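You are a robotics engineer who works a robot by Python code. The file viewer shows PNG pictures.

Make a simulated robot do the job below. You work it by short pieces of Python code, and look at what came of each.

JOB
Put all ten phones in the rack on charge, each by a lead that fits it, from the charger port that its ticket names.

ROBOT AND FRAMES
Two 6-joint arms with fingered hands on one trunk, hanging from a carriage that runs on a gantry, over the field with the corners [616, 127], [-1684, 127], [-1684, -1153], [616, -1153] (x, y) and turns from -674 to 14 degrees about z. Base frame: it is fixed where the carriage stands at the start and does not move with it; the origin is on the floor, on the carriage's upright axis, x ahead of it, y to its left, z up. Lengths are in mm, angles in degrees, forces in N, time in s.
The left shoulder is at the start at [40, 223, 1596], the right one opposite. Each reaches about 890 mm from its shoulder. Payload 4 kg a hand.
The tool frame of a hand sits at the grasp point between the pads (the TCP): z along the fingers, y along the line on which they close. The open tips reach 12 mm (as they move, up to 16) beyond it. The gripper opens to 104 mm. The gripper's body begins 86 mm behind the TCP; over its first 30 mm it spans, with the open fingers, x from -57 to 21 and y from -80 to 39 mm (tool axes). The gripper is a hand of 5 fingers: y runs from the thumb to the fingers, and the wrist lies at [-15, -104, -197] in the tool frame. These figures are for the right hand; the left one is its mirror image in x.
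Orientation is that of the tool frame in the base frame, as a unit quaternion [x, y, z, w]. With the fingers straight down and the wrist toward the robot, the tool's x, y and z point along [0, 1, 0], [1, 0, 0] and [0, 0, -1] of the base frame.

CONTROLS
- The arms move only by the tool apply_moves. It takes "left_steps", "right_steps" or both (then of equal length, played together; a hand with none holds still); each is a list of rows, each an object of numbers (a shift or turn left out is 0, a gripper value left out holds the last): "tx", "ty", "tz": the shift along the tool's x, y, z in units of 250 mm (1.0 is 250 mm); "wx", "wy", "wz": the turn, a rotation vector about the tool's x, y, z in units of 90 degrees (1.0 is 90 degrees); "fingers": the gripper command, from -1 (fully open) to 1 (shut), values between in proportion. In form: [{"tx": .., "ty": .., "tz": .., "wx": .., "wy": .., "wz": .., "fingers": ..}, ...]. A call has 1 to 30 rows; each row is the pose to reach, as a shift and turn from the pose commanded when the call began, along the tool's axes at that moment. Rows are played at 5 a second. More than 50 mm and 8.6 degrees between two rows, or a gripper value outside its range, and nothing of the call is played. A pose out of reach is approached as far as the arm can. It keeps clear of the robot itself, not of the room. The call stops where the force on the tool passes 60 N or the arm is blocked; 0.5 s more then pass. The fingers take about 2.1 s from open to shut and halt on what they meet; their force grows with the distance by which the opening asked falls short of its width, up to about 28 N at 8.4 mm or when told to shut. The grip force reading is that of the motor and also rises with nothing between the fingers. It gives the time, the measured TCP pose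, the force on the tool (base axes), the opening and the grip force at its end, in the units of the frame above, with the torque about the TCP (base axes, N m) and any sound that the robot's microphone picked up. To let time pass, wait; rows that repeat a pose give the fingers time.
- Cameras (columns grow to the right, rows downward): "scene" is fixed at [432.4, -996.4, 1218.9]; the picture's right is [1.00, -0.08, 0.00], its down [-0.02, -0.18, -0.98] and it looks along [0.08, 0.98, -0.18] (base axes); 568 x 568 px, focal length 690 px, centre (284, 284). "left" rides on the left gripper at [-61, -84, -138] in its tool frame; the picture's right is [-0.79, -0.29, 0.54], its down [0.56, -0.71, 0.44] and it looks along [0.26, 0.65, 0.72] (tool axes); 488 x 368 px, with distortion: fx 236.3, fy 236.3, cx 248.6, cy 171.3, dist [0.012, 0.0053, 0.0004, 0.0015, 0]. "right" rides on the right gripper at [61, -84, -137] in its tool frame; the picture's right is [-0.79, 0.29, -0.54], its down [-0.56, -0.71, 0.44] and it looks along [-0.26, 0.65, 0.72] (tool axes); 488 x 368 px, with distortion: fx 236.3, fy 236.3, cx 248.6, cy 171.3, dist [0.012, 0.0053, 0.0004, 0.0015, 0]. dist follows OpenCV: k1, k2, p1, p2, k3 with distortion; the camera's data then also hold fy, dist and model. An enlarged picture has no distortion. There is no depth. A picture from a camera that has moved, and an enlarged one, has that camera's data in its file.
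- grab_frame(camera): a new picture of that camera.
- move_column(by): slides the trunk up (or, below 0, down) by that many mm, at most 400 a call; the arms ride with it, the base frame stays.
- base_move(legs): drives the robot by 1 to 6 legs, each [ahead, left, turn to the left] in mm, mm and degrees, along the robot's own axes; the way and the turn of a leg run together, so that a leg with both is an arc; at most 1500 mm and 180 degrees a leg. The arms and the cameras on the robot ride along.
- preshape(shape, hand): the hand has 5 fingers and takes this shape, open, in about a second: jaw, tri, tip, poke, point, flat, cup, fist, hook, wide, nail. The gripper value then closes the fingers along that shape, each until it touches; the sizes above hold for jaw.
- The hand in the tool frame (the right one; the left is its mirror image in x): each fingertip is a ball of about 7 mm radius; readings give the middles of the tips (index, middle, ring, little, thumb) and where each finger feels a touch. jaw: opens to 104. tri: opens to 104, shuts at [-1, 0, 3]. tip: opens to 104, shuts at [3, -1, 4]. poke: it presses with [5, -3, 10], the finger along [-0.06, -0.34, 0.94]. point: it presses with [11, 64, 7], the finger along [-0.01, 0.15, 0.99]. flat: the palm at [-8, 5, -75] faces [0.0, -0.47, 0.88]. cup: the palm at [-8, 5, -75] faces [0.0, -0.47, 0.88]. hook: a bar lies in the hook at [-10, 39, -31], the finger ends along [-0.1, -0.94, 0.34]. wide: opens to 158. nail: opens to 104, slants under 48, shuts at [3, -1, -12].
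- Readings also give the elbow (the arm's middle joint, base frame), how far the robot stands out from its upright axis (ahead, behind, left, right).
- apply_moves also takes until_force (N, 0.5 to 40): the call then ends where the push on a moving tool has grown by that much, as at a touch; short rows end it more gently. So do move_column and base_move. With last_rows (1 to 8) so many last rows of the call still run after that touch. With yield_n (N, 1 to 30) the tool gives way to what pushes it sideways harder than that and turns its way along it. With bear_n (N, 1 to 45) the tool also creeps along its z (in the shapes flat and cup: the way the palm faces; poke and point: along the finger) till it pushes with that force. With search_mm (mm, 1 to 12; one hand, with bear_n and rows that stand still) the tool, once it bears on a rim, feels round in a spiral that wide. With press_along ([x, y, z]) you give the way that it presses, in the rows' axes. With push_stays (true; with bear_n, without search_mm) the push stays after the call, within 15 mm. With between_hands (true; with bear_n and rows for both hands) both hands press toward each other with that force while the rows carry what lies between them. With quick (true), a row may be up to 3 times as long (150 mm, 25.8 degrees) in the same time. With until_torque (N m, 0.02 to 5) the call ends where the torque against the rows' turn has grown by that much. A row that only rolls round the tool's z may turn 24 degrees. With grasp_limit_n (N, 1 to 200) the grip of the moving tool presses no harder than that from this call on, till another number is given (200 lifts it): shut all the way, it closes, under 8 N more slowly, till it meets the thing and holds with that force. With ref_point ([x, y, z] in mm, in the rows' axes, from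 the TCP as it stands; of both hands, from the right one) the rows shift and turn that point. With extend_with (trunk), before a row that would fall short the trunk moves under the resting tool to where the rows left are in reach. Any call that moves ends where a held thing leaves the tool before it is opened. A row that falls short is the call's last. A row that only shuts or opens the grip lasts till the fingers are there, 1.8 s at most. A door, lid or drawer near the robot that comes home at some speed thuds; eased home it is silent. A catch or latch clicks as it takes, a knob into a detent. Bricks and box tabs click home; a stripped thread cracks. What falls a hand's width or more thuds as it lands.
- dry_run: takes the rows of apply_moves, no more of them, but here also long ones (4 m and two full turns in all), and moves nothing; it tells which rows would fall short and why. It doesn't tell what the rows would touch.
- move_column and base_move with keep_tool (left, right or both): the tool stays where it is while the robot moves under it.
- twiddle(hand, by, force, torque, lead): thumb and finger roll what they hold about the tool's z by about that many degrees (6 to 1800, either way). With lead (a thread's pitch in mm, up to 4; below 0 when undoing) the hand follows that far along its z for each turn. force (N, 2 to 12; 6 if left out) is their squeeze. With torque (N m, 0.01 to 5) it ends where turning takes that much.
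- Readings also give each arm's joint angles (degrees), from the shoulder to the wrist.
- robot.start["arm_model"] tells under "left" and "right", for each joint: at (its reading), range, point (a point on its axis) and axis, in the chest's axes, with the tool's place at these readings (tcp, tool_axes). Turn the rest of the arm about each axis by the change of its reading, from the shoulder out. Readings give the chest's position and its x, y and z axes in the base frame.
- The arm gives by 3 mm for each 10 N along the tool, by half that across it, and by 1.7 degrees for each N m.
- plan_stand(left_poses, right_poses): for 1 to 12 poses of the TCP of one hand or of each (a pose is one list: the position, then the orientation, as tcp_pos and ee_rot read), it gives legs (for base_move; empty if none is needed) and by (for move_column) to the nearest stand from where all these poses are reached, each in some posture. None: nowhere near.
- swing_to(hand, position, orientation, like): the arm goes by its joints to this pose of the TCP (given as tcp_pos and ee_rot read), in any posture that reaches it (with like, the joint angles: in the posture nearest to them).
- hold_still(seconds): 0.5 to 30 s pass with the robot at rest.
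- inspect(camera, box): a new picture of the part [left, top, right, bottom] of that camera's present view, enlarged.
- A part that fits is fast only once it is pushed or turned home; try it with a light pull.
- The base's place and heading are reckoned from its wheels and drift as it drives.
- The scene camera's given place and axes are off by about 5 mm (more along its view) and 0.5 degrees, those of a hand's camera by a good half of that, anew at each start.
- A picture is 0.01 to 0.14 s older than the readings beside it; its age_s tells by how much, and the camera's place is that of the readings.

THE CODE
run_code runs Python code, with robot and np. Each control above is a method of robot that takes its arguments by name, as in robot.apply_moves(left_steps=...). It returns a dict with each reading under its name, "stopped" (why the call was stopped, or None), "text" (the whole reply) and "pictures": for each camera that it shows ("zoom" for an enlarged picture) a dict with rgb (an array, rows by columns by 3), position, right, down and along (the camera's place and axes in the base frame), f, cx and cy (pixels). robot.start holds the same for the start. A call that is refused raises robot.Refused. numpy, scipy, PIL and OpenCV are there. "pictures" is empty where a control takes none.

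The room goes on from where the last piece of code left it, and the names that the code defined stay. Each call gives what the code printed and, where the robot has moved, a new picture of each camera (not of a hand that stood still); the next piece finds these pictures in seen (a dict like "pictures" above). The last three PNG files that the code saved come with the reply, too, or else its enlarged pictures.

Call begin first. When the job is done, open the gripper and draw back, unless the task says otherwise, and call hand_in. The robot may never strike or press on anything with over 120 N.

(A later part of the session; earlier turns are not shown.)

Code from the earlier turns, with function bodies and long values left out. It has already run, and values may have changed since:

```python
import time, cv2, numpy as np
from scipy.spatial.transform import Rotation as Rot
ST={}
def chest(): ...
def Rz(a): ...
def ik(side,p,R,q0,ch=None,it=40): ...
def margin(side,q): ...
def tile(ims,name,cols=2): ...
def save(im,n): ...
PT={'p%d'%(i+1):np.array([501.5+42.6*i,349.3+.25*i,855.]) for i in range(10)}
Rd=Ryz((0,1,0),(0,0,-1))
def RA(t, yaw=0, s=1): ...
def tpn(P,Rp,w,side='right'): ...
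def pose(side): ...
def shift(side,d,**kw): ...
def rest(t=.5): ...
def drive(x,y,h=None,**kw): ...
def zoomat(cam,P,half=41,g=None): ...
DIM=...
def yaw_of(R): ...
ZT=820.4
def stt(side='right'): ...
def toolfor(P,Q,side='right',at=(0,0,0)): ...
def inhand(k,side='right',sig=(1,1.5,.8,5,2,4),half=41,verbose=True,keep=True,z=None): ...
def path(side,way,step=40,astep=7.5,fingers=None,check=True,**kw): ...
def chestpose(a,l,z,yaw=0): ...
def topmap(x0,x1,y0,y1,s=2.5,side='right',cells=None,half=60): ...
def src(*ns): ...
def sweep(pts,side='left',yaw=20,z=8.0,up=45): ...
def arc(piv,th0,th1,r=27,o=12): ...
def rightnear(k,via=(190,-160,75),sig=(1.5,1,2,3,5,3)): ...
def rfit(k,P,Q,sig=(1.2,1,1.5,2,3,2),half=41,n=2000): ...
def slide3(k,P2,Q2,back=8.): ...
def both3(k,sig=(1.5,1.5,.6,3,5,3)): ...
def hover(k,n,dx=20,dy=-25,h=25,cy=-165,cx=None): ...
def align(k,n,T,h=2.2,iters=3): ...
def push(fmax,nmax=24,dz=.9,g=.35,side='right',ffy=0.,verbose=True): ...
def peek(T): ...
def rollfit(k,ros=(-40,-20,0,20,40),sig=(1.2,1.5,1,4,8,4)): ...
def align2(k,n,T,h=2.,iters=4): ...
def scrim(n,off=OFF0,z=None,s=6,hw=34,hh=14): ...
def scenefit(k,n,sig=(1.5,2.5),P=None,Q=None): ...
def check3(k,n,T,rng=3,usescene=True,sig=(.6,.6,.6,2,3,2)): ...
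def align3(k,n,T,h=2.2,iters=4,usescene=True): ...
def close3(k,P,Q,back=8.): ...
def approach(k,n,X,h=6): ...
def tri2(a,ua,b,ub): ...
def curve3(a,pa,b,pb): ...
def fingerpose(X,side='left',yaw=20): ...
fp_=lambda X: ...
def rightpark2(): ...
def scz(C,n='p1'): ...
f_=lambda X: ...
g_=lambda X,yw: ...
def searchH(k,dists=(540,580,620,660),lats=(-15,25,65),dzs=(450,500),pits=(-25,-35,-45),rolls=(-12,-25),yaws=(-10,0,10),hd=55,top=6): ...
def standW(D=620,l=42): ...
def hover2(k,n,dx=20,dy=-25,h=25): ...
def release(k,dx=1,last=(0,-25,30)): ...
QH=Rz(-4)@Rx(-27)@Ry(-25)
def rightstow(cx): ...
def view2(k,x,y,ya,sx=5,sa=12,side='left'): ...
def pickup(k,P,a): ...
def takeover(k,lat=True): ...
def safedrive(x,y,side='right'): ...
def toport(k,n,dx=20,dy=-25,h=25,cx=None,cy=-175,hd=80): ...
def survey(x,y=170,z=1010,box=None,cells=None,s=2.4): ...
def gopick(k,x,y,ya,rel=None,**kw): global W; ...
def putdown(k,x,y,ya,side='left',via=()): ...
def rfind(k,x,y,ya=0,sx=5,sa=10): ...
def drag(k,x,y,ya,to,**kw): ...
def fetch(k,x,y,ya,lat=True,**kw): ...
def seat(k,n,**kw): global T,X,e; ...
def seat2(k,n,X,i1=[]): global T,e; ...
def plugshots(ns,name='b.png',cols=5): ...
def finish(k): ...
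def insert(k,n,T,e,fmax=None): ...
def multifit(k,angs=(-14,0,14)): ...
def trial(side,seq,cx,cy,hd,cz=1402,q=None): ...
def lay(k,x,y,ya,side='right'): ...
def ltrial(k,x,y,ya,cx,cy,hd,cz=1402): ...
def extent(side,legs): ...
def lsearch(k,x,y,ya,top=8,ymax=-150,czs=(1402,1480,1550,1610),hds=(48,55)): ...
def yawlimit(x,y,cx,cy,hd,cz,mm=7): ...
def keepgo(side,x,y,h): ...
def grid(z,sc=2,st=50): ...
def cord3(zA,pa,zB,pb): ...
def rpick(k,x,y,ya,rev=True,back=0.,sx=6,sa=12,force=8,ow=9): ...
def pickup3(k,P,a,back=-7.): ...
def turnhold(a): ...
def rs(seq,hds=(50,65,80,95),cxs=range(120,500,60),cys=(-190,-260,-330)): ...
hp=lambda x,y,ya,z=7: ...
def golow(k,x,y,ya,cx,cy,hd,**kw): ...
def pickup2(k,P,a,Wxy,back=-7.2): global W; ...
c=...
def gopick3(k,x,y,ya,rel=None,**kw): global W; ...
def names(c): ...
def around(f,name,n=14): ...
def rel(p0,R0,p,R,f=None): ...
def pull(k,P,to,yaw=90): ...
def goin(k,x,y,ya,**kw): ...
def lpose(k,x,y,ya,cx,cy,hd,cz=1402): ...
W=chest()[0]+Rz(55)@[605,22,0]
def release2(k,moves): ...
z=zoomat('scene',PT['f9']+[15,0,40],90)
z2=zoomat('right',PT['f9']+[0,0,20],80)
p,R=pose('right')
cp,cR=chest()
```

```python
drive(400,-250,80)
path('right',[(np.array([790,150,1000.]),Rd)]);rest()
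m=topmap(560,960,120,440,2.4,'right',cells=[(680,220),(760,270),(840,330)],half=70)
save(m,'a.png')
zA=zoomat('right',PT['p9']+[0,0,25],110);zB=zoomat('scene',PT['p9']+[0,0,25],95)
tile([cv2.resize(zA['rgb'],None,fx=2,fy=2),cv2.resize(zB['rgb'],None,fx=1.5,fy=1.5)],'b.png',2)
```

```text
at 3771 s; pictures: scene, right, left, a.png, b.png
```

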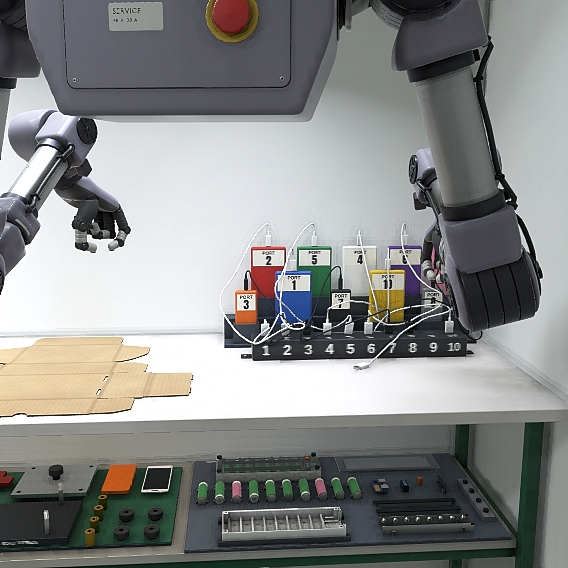

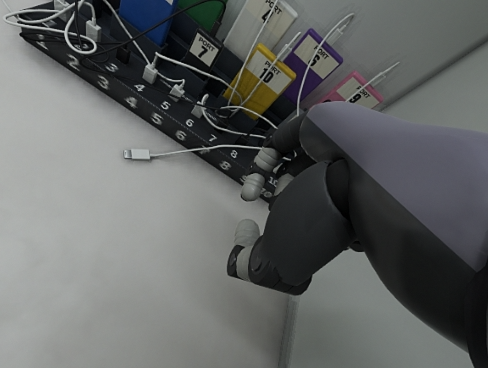

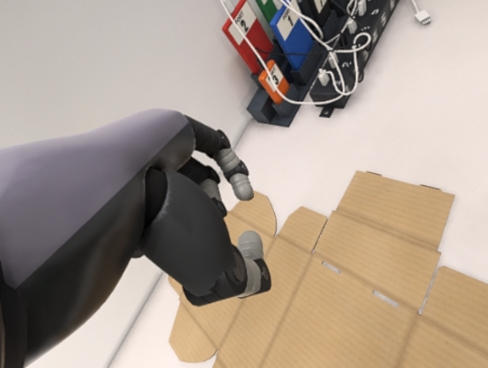

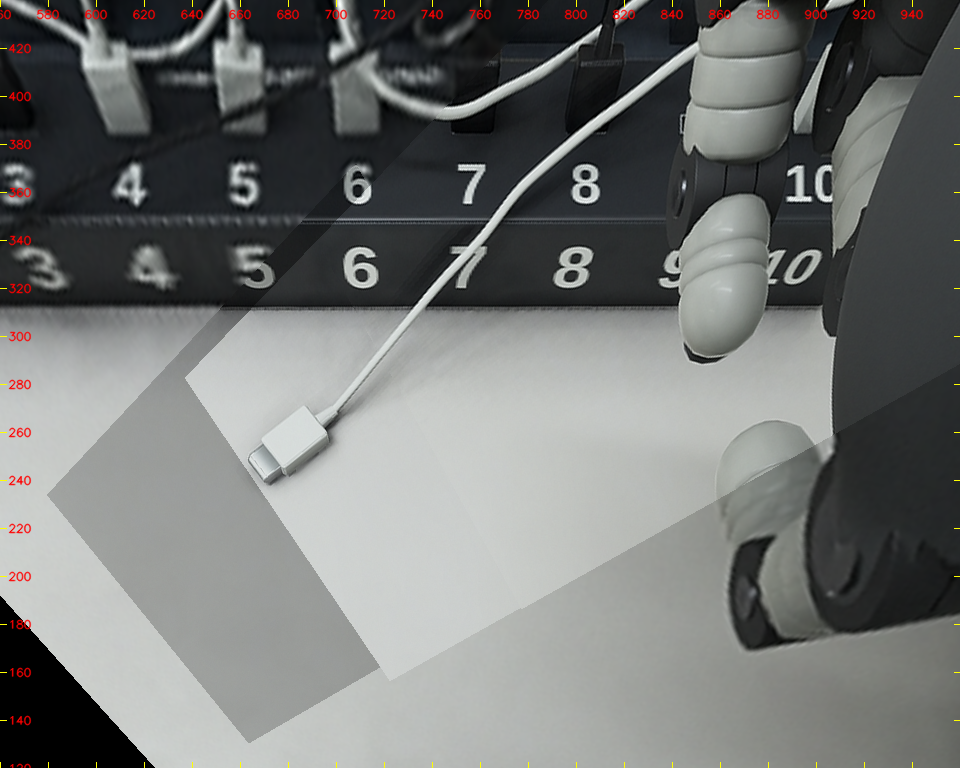

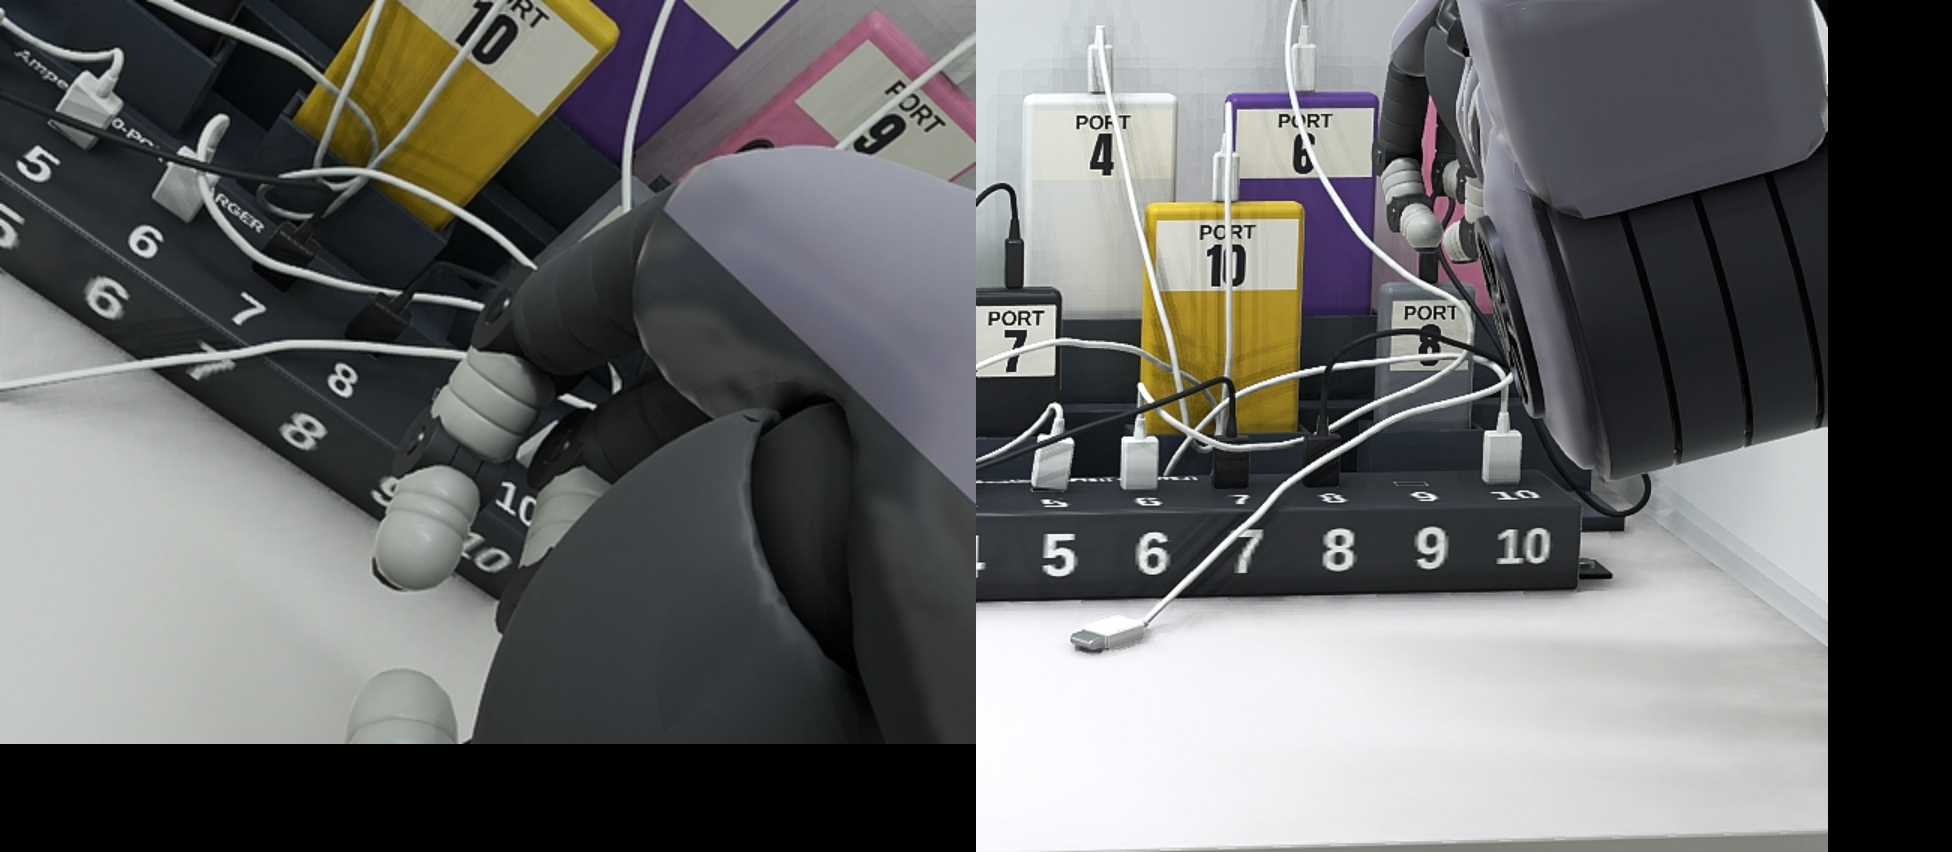

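```python
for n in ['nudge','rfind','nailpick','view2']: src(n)
P,a,s,im=rfind('A',683,256,129);print(P,a,s);save(im,'a.png')
```

```text
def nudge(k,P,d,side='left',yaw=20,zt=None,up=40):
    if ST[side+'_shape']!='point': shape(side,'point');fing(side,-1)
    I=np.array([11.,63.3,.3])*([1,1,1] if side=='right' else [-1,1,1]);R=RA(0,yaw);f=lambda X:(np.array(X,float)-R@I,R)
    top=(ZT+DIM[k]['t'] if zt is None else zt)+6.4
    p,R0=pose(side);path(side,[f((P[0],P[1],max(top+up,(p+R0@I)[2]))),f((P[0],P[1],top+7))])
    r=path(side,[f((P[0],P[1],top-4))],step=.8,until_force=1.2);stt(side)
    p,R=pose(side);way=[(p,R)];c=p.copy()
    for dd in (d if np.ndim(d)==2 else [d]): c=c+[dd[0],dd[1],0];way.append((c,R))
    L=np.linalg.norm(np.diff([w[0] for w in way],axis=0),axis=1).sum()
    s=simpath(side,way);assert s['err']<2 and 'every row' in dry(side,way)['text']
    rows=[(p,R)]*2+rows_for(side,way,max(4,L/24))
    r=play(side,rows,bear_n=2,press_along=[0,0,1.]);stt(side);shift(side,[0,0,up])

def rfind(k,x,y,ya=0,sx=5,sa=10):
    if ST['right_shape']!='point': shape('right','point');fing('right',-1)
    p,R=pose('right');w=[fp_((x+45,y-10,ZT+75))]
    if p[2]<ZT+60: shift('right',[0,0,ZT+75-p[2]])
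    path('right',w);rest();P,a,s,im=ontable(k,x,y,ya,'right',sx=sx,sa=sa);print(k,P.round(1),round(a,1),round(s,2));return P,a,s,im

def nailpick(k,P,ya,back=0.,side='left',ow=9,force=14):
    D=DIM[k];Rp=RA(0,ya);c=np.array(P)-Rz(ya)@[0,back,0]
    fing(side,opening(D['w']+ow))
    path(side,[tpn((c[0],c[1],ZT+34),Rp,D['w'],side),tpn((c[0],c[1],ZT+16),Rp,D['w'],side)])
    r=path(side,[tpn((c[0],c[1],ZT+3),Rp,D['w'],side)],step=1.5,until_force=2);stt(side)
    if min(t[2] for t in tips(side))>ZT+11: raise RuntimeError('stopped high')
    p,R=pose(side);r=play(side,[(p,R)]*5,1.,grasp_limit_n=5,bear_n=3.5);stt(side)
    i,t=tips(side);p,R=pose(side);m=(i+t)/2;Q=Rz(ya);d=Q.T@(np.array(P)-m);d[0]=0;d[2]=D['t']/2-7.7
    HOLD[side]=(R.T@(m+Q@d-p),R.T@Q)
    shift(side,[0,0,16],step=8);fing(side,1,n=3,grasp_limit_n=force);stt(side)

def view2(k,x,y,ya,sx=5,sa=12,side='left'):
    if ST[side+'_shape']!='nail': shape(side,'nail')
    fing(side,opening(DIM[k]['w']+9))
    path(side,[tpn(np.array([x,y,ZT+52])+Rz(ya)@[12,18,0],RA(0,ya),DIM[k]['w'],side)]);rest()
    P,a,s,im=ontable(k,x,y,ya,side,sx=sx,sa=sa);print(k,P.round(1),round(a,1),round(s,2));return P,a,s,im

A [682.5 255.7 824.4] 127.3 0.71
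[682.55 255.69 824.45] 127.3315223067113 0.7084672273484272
at 3775 s; pictures: scene, right, a.png
```

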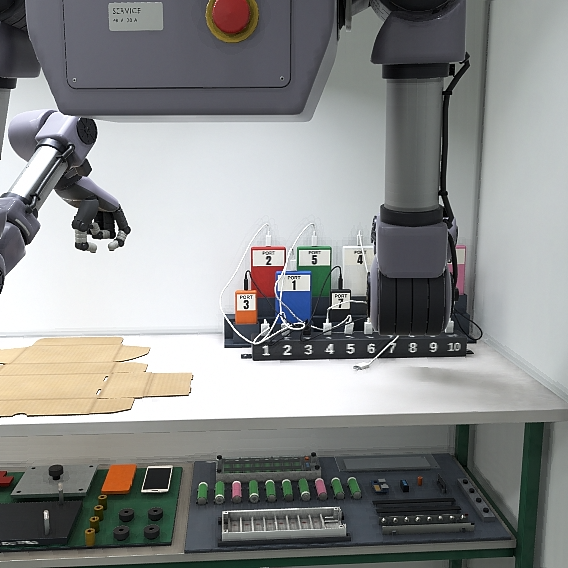

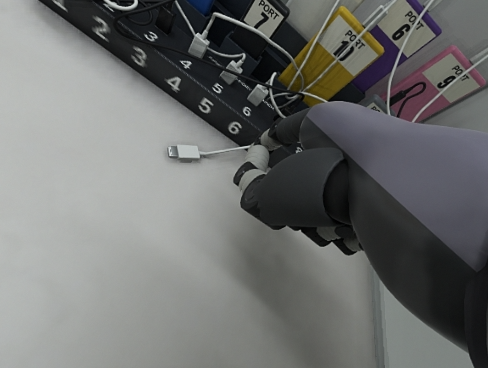

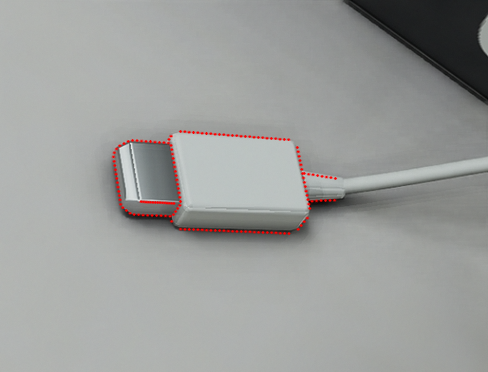

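```python
pull('A',P+[2,1.5,0],[(715,225),(760,200)],yaw=90)
P,a,s,im=rfind('A',757,200,125,sx=8,sa=25);save(im,'a.png')
```

```text
F [0.0, -0.3, 0.3] w 0.0 gf 0.1 touch i---- tipz [833.4, 859.9]
F [-1.4, 0.3, 2.0] w 0.0 gf 0.1 touch i---- tipz [832.8, 859.7]
A [757.  202.2 824.5] 133.3 0.65
at 3789 s; pictures: scene, right, a.png
```

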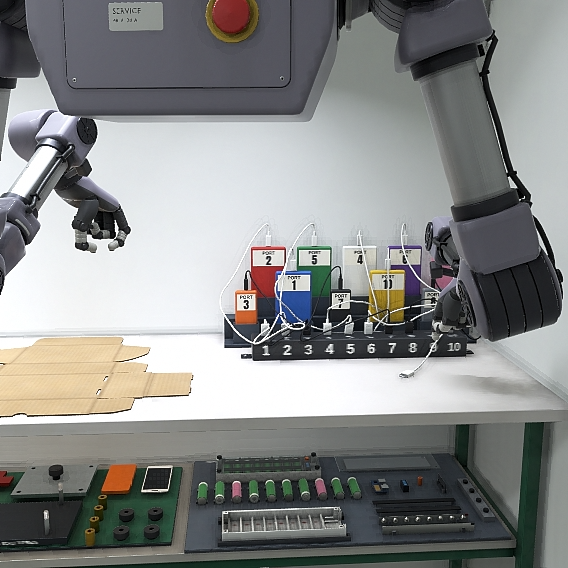

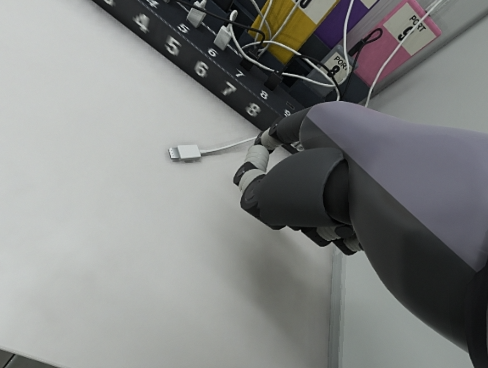

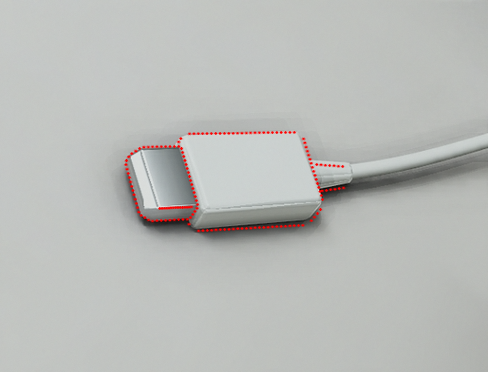

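```python
w=DIM['A']['w']
def rtrial(seq,cx,cy,hd,cz=1402):
    cp=np.array([cx,cy,cz]);q=np.array(ST['right_joint angles']);m=99;xm=-1e9
    p0,R0=pose('right');c0,cR0=chest();pc=cp+Rz(hd)@cR0.T@(p0-c0);Rc=Rz(hd)@cR0.T@R0
    for p,R in seq:
        for t in (.25,.5,.75,1):
            Rt=Rc@Rot.from_rotvec(Rot.from_matrix(Rc.T@R).as_rotvec()*t).as_matrix()
            q,e,P=ik('right',pc+(p-pc)*t,Rt,q,(cp,Rz(hd)))
            if e>1: return -1,0,q
            m=min(m,margin('right',q));xm=max(xm,P[:,0].max())
        pc,Rc=p,R
    return round(m),round(xm),q.round()
seq=[tpn(np.array([757,202,ZT+55])+Rz(133)@[0,-28,0],RA(0,133),w,'right'),tpn(np.array([757,202,ZT+7]),RA(0,133),w,'right'),tpn(np.array([745,205,ZT+25]),RA(0,80),w,'right'),tpn(np.array([735,215,ZT+7]),RA(0,25),w,'right'),tpn(np.array([735,215,ZT+55]),RA(0,25),w,'right')]
for hd in (70,80,90):
    for cx in (300,350,400,450):
        for cy in (-200,-250,-300):
            print(hd,cx,cy,rtrial(seq,cx,cy,hd))
print()
for ya in (40,60,80,100,115,133):
    out=[]
    for hd in (10,25,35,45,55):
        for cx in np.arange(380,560,30):
            for cy in np.arange(-460,-250,30):
                m,j2,q=lpose('A',735,212,ya,cx,cy,hd)
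                if m>8: out.append((round(m),round(j2),hd,int(cx),int(cy)))
    out.sort(reverse=True);print(ya,out[:6])
```

```text
70 300 -200 (12, 850, array([ 14., -11.,   0.,  69., -47., -67.,  71.]))
70 300 -250 (12, 850, array([ 23., -11.,   0.,  56., -48., -65.,  76.]))
70 300 -300 (-1, 0, array([ 52.3 ,   8.56,   0.  ,  19.97,  45.29, -56.42, -76.38]))
70 350 -200 (7, 850, array([ 12., -16.,   0.,  71., -53., -68.,  73.]))
70 350 -250 (7, 850, array([ 21., -16.,   0.,  58., -54., -67.,  78.]))
70 350 -300 (7, 850, array([ 32., -16.,   0.,  40., -55., -64.,  86.]))
70 400 -200 (1, 865, array([  9., -22.,   0.,  71., -60., -67.,  76.]))
70 400 -250 (2, 865, array([ 18., -21.,   0.,  58., -60., -67.,  81.]))
70 400 -300 (3, 865, array([ 30., -20.,   0.,  41., -60., -66.,  89.]))
70 450 -200 (-1, 0, array([  0.99, -23.  ,   0.  ,  74.04, -54.27, -47.31,  51.64]))
70 450 -250 (-1, 0, array([ 13.67, -23.  ,   0.  ,  54.48, -64.21, -54.89,  77.15]))
70 450 -300 (-1, 0, array([ 30.42, -23.  ,   0.  ,  31.56, -65.27, -64.68,  98.38]))
80 300 -200 (22, 850, array([  7.,  -1.,   0.,  80., -39., -74.,  74.]))
80 300 -250 (21, 850, array([ 16.,  -2.,   0.,  68., -40., -72.,  77.]))
80 300 -300 (20, 850, array([ 26.,  -3.,   0.,  54., -42., -68.,  81.]))
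80 350 -200 (15, 850, array([  6.,  -8.,   0.,  81., -45., -74.,  76.]))
80 350 -250 (15, 850, array([ 14.,  -8.,   0.,  69., -46., -73.,  78.]))
80 350 -300 (15, 850, array([ 24.,  -8.,   0.,  56., -47., -70.,  83.]))
80 400 -200 (8, 850, array([  4., -15.,   0.,  81., -53., -74.,  77.]))
80 400 -250 (9, 850, array([ 13., -14.,   0.,  69., -52., -73.,  81.]))
80 400 -300 (10, 850, array([ 23., -13.,   0.,  56., -52., -72.,  85.]))
80 450 -200 (2, 871, array([  3., -21.,   0.,  79., -60., -73.,  80.]))
80 450 -250 (3, 871, array([ 12., -20.,   0.,  68., -59., -74.,  84.]))
80 450 -300 (5, 871, array([ 22., -18.,   0.,  54., -57., -73.,  89.]))
90 300 -200 (31, 850, array([ -1.,   9.,   0.,  89., -29., -80.,  82.]))
90 300 -250 (30, 850, array([  7.,   8.,   0.,  79., -31., -78.,  82.]))
90 300 -300 (29, 850, array([ 17.,   7.,   0.,  67., -32., -75.,  83.]))
90 350 -200 (24, 850, array([ -1.,   2.,   0.,  90., -37., -80.,  82.]))
90 350 -250 (24, 850, array([  7.,   1.,   0.,  80., -37., -79.,  82.]))
90 350 -300 (24, 850, array([ 16.,   1.,   0.,  68., -38., -77.,  84.]))
90 400 -200 (17, 850, array([ -1.,  -6.,   0.,  89., -44., -80.,  82.]))
90 400 -250 (18, 850, array([  7.,  -5.,   0.,  80., -44., -80.,  83.]))
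90 400 -300 (18, 850, array([ 16.,  -5.,   0.,  68., -44., -78.,  86.]))
90 450 -200 (10, 850, array([ -1., -13.,   0.,  88., -52., -79.,  83.]))
90 450 -250 (11, 850, array([  7., -12.,   0.,  78., -51., -80.,  85.]))
90 450 -300 (13, 850, array([ 16., -10.,   0.,  67., -49., -79.,  88.]))

40 [(55, 32, 10, 410, -460), (53, 30, 10, 410, -430), (53, 30, 10, 380, -460), (51, 28, 10, 380, -430), (50, 28, 10, 410, -400), (49, 26, 25, 530, -460)]
60 [(51, 28, 10, 410, -460), (49, 30, 10, 440, -460), (49, 26, 10, 410, -430), (49, 26, 10, 380, -460), (47, 24, 10, 380, -430), (46, 28, 10, 440, -430)]
80 [(47, 25, 10, 410, -460), (46, 27, 10, 440, -460), (45, 23, 10, 380, -460), (44, 22, 10, 410, -430), (44, 21, 10, 380, -430), (43, 24, 10, 440, -430)]
100 [(38, 15, 25, 530, -460), (36, 22, 10, 410, -460), (36, 13, 25, 500, -460), (35, 13, 25, 530, -430), (34, 24, 10, 440, -460), (34, 18, 10, 380, -430)]
115 [(31, 12, 25, 500, -460), (30, 14, 25, 530, -460), (30, 8, 25, 470, -430), (28, 10, 25, 500, -430), (27, 21, 10, 410, -460), (27, 12, 25, 530, -430)]
133 [(22, 13, 25, 530, -460), (22, 0, 35, 530, -400), (20, 9, 25, 500, -430), (19, 6, 25, 470, -400), (19, -2, 35, 530, -370), (19, -4, 35, 500, -370)]
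at 3789 s; pictures: none, as the robot has not moved
```

```python
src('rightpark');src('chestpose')
pp,Rp_=chestpose(410,-205,1010,42);cp,cR=chest()
q,e,Pj=ik('right',pp,Rp_,np.array(ST['right_joint angles']),(cp,cR));Lr=(np.r_[Pj,[pp]]-cp)@cR;print(Lr.round(),q.round())
out=[]
for hd in (5,10,15,20,25,30,35,45):
    for cx in np.arange(380,560,20):
        xr=((Lr@Rz(hd).T)[:,0]+cx).max()
        if xr>900: continue
        for cy in np.arange(-500,-280,20):
            m,j2,q=lpose('A',757,202,133,cx,cy,hd)
            if m>6: out.append((round(m),round(j2),hd,int(cx),int(cy),round(xr),q.round().tolist()))
out.sort(reverse=True)
for o in out[:12]: print(o)
```

```text
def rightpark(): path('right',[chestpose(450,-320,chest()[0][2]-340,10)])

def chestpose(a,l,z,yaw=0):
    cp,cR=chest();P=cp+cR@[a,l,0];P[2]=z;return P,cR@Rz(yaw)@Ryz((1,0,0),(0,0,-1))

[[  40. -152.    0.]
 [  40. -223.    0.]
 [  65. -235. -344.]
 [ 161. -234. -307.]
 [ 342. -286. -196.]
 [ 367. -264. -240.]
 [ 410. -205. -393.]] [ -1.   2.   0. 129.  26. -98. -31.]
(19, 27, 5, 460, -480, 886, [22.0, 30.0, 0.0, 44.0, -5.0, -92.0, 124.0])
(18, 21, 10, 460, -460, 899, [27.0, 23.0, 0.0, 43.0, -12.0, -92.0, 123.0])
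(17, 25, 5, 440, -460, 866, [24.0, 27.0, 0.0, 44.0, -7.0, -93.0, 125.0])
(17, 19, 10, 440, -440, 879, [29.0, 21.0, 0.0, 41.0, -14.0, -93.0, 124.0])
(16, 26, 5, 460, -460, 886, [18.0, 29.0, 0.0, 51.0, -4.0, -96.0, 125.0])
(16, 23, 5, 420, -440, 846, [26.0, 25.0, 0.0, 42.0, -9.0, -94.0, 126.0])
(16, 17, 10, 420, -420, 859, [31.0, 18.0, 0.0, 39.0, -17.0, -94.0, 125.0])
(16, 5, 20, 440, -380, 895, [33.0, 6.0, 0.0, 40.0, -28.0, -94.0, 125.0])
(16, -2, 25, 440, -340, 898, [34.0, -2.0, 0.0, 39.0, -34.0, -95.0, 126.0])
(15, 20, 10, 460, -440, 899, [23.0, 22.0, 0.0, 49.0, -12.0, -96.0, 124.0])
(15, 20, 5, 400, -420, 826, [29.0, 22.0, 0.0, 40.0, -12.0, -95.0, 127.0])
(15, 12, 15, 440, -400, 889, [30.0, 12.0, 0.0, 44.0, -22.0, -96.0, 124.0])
at 3789 s; pictures: none, as the robot has not moved
```

```python
rightstow(450)
print(extent('right',[(400,-380,50),(430,-400,15)]),extent('left',[(400,-380,50),(430,-400,15)]))
drive(400,-380,50);drive(430,-400,15)
P,a,s,im=goin('A',757,202,132);save(im,'a.png');print(ST['left_joint angles'])
```

```text
[880. 118.] [766. 209.]
every row is in reach
A [757.7 203.9 824.5] 134.6 0.69
[26.4, 12.3, 0.0, 50.5, -22.4, -98.5, 122.4]
at 3808 s; pictures: scene, right, left, a.png
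```

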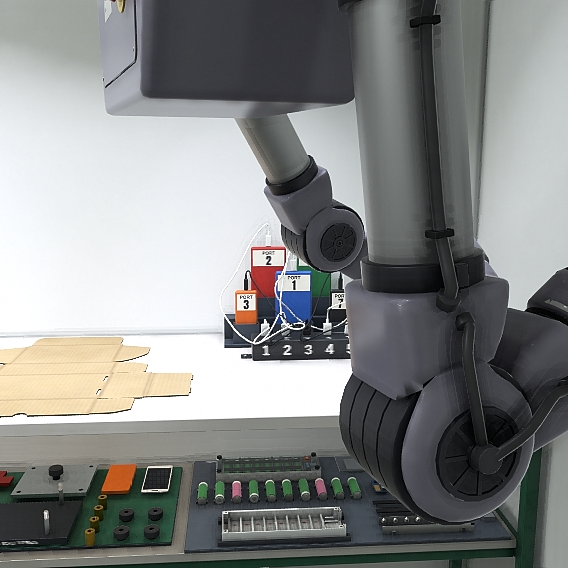

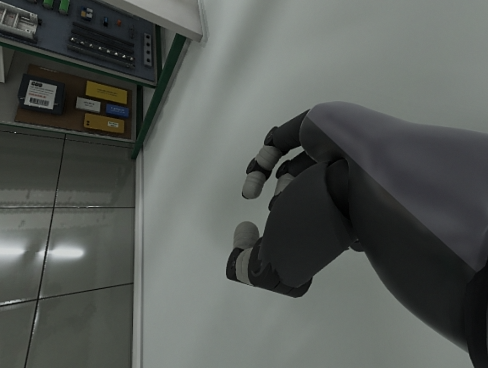

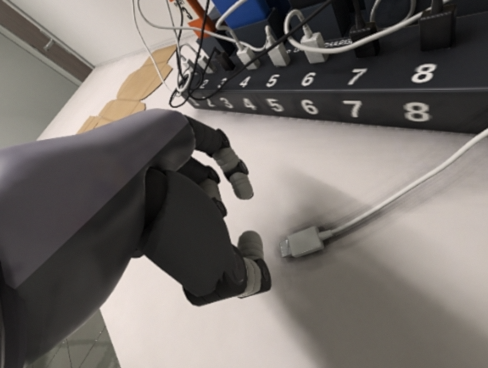

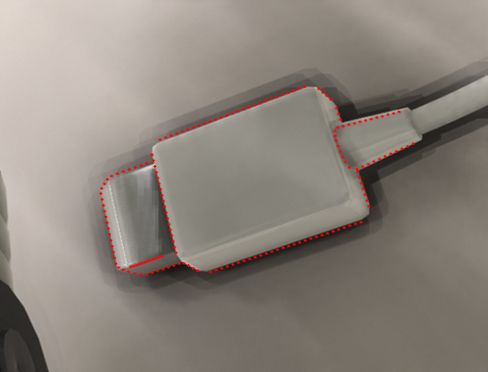

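```python
s,im=pickup2('A',P,a,(822,190));print(W,chest()[0]);save(im,'a.png')
```

```text
F [0.2, -0.2, 1.1] w 24.9 gf 0.1 touch ----t tipz [827.4, 827.7]
F [0.1, -1.9, 3.4] w 11.9 gf 5.2 touch i---t tipz [825.3, 827.0]
F [0.1, -0.5, -0.4] w 11.2 gf 12.3 touch i---t tipz [843.6, 844.1]
Traceback (most recent call last):
  File "code390", line 1, in <module>
    s,im=pickup2('A',P,a,(822,190));print(W,chest()[0]);save(im,'a.png')
         ~~~~~~~^^^^^^^^^^^^^^^^^^^
  File "code316", line 6, in pickup2
    c=W-Rz(55)@[605,22,0];keepgo('left',c[0],c[1],55)
                          ~~~~~~^^^^^^^^^^^^^^^^^^^^^
  File "code260", line 8, in keepgo
    drive(x,y,h,keep_tool=side);print('margin',round(m),'tool moved',np.linalg.norm(pose(side)[0]-p).round(1))
    ~~~~~^^^^^^^^^^^^^^^^^^^^^^
RuntimeError: DRIVE STOP stopped in leg 1: the robot was blocked (the scanner: something stands in an arm's way); the commanded pose is now the measured one
at 3826 s; pictures: scene, right, left
```

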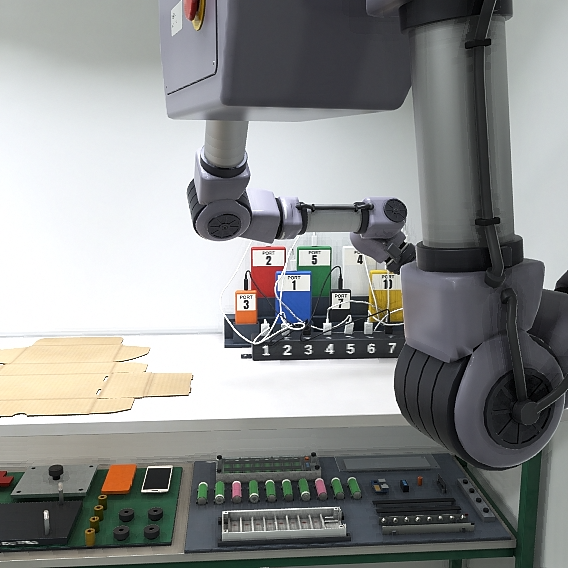

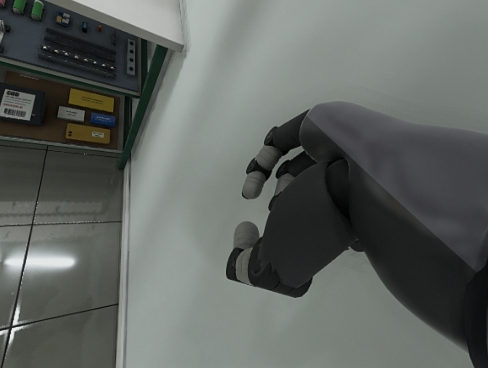

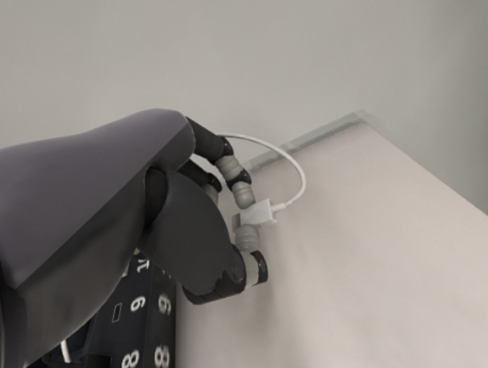

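```python
cp,cR=chest();print(cp,yaw_of(cR),pose('right')[0]);stt('right');stt('left');print(ST['left_joint angles'])
keepgo('left',cp[0]-25,cp[1]+15,36)
cp,cR=chest();print(cp,yaw_of(cR),pose('right')[0])
c=W-Rz(55)@[605,22,0];print(c)
keepgo('left',c[0]-25,c[1]-10,52)
keepgo('left',c[0],c[1],55)
W=chest()[0]+Rz(55)@[605,22,0];W[2]=chest()[0][2]-460
path('left',[toolfor(W,QH,'left')],step=25);rest();stt('left')
z,im=inhand('A','left',sig=(1,1.5,.8,5,1.2,4));save(im,'a.png');print(W)
```

```text
[ 480.4 -333.7 1403.2] 15.46767979852752 [ 929.8 -421.6 1010.6]
F [-0.9, 0.1, 0.2] w 18.4 gf 0.1 touch None tipz [1022.5, 1023.8]
F [0.9, -0.1, 0.2] w 11.0 gf 12.4 touch i---t tipz [927.3, 923.0]
[-2.8, 40.7, 0.0, 92.1, 69.6, -48.7, -20.7]
Traceback (most recent call last):
  File "code391", line 2, in <module>
    keepgo('left',cp[0]-25,cp[1]+15,36)
    ~~~~~~^^^^^^^^^^^^^^^^^^^^^^^^^^^^^
  File "code260", line 7, in keepgo
    if ex[0]>925: raise RuntimeError('other arm %s'%ex)
                  ^^^^^^^^^^^^^^^^^^^^^^^^^^^^^^^^^^^^^
RuntimeError: other arm [ 930. -243.]
at 3826 s; pictures: none, as the robot has not moved
```

```python
cp,cR=chest()
drive(cp[0]-45,cp[1],15.5,keep_tool='left');print(chest()[0],pose('left')[0])
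cp,cR=chest()
keepgo('left',cp[0],cp[1],55)
c=W-Rz(55)@[605,22,0];print(c)
keepgo('left',c[0],c[1],55)
W=chest()[0]+Rz(55)@[605,22,0];W[2]=chest()[0][2]-460
path('left',[toolfor(W,QH,'left')],step=25);rest();stt('left')
z,im=inhand('A','left',sig=(1,1.5,.8,5,1.2,4));save(im,'a.png');print(W)
```

```text
[ 435.7 -334.5 1402.7] [830.2 196.4 911.9]
Traceback (most recent call last):
  File "code392", line 4, in <module>
    keepgo('left',cp[0],cp[1],55)
    ~~~~~~^^^^^^^^^^^^^^^^^^^^^^^
  File "code260", line 5, in keepgo
    if e>2 or m<4 or P[:,0].max()>945: raise RuntimeError('keepgo %s %s'%(q,e))
                                       ^^^^^^^^^^^^^^^^^^^^^^^^^^^^^^^^^^^^^^^^
RuntimeError: keepgo [ 61.16  -7.29   0.     8.3   47.65 -52.24 -63.74] 3.743747691398628
at 3828 s; pictures: scene, right
```

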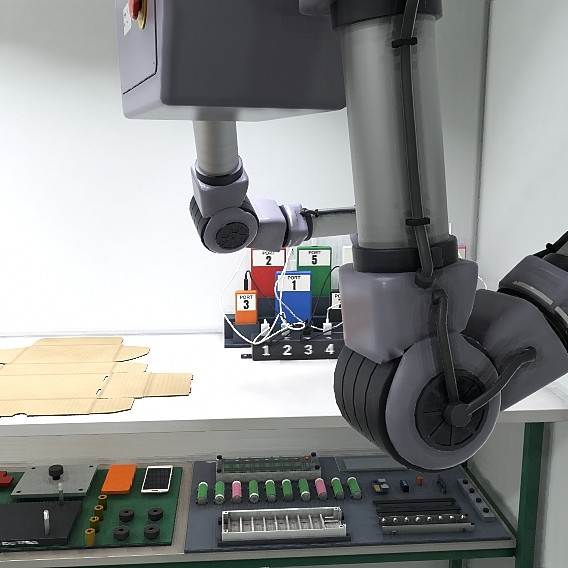

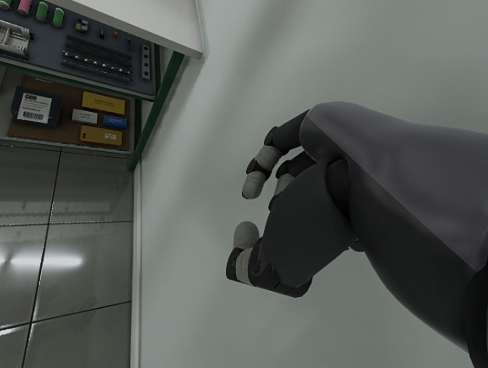

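```python
cp,cR=chest()
keepgo('left',cp[0],cp[1],43)
c=W-Rz(55)@[605,22,0];print(c)
keepgo('left',465,c[1],43)
keepgo('left',465,c[1],55)
keepgo('left',c[0],c[1],55)
W=chest()[0]+Rz(55)@[605,22,0];W[2]=chest()[0][2]-460
path('left',[toolfor(W,QH,'left')],step=25);rest();stt('left')
z,im=inhand('A','left',sig=(1,1.5,.8,5,1.2,4));save(im,'a.png');print(W)
```

```text
margin 22 tool moved 0.5
[ 493.01 -318.21  942.7 ]
margin 22 tool moved 0.7
margin 11 tool moved 2.4
margin 11 tool moved 0.3
F [0.6, 1.3, -0.3] w 11.0 gf 12.0 touch i---t tipz [948.9, 938.8]
fit 0.49 moved [ 0.6   0.59 -0.66 -1.37  1.39  1.02] sd [0.2 0.2 0.4 0.4 0.6 0.2] tips in plug [12.8  5.   5.3] [-13.1   6.8   5.1]
[821.59 189.41 942.9 ]
at 3842 s; pictures: scene, right, left, a.png
```

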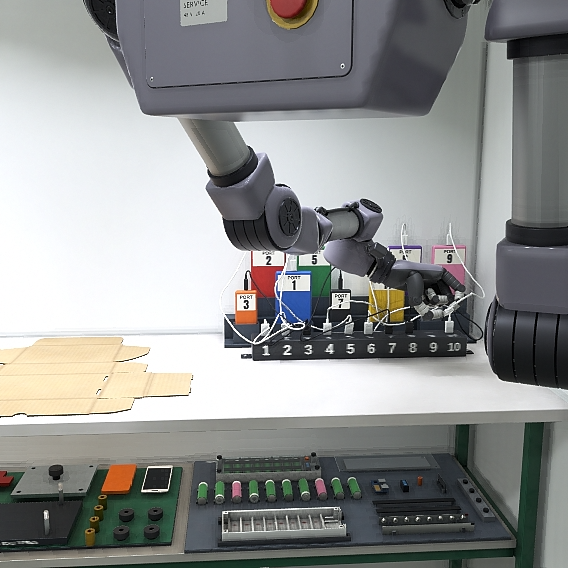

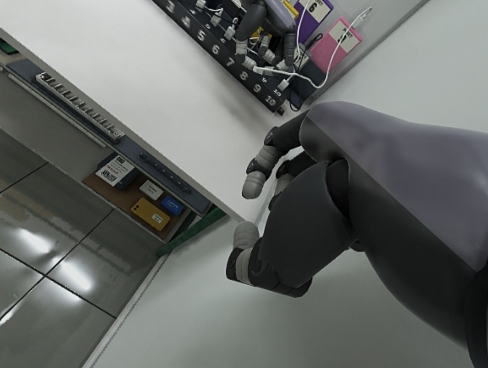

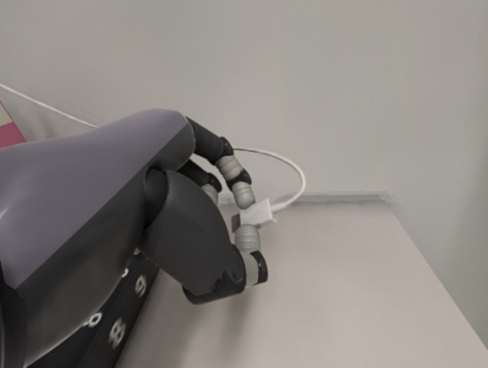

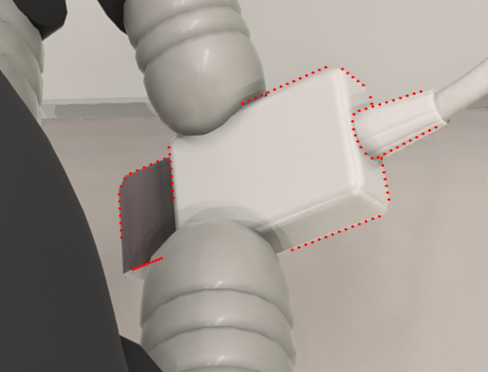

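```python
ims=takeover('A',False);tile(ims,'a.png',2);stt('right');stt('left')
```

```text
R 0.73 [-0.28  1.3   1.57  1.46 -1.56  0.2 ] rtips [[16.9, -53.8, 15.7], [12.2, -54.5, -16.5]]
R 0.66 [-0.32  1.04 -0.59  0.74 -0.36 -2.29] rtips [[3.0, -9.4, 16.6], [-1.0, -10.0, -15.6]]
F [1.8, 0.0, 0.6] w 2.5 gf 20.1 touch i---t tipz [951.8, 937.9]
[[0.2, -7.4, 7.5], [0.2, -8.6, -10.3]]
L 0.63 [ 0.01 -1.27 -0.33 -1.38  2.71 -1.44] R 0.64 [ 0.79 -0.25  0.26  0.26 -0.08 -1.53] rtips [[-0.7, -7.2, 8.6], [0.1, -7.0, -9.6]]
F [0.6, -0.6, -0.3] w 2.0 gf 20.0 touch i---t tipz [952.4, 937.8]
F [-0.1, -0.3, -0.3] w 28.5 gf 0.0 touch None tipz [944.6, 928.2]
at 3856 s; pictures: scene, right, left, a.png
```

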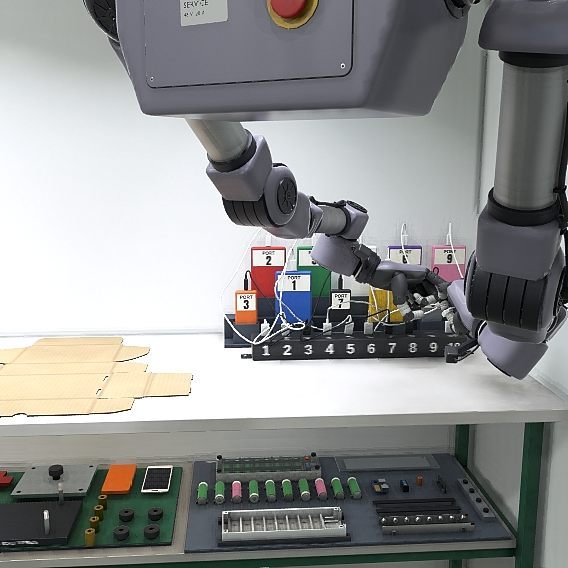

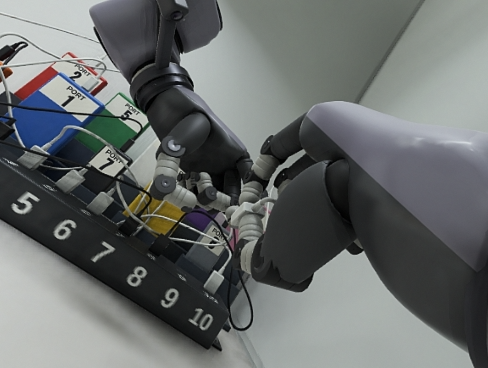

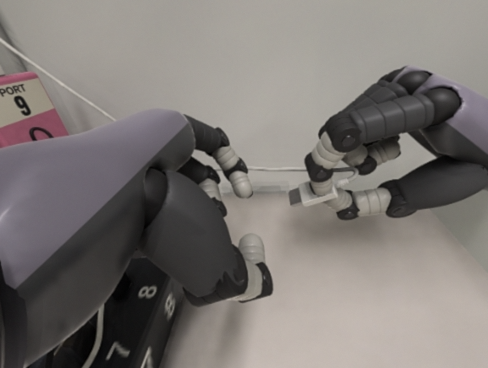

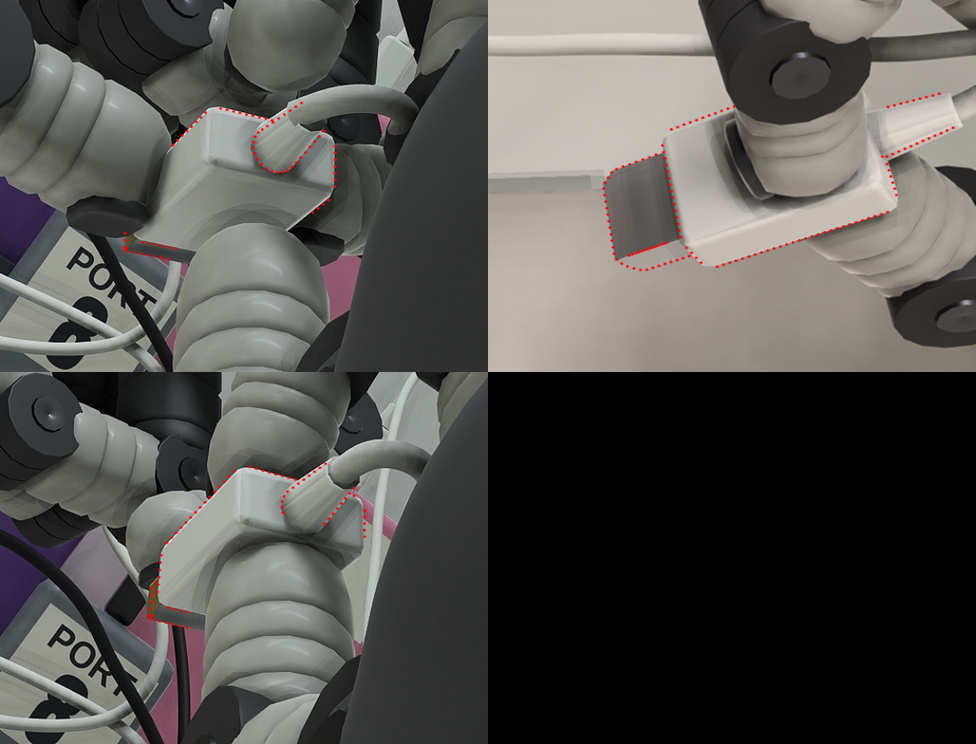

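```python
X,s,i1=toport('A','p9',dx=10,dy=-70,h=22)
tile(i1,'a.png',2)
zA=zoomat('right',PT['p9']+[0,-10,25],100);zB=zoomat('scene',PT['p9']+[0,0,35],95)
tile([cv2.resize(zA['rgb'],None,fx=2,fy=2),cv2.resize(zB['rgb'],None,fx=1.5,fy=1.5)],'b.png',2)
```

```text
F [-0.1, 0.4, 0.0] w 1.9 gf 20.0 touch i---t tipz [910.8, 909.4]
fit 0.71 moved [ 0.79  0.65  0.07 -0.19 -0.42 -0.41] sd [0.2 0.5 0.3 0.2 0.7 0.3] tips in plug [-1.4 -7.9  8.5] [  2.   -6.5 -10.2]
[837.45 351.69 861.7 ] 0.86 [-0.25  0.35  0.  ] [3.6, 4.3, 0.0, 97.4, 8.9, -61.8, 6.9]
at 3878 s; pictures: scene, right, left, a.png, b.png
```

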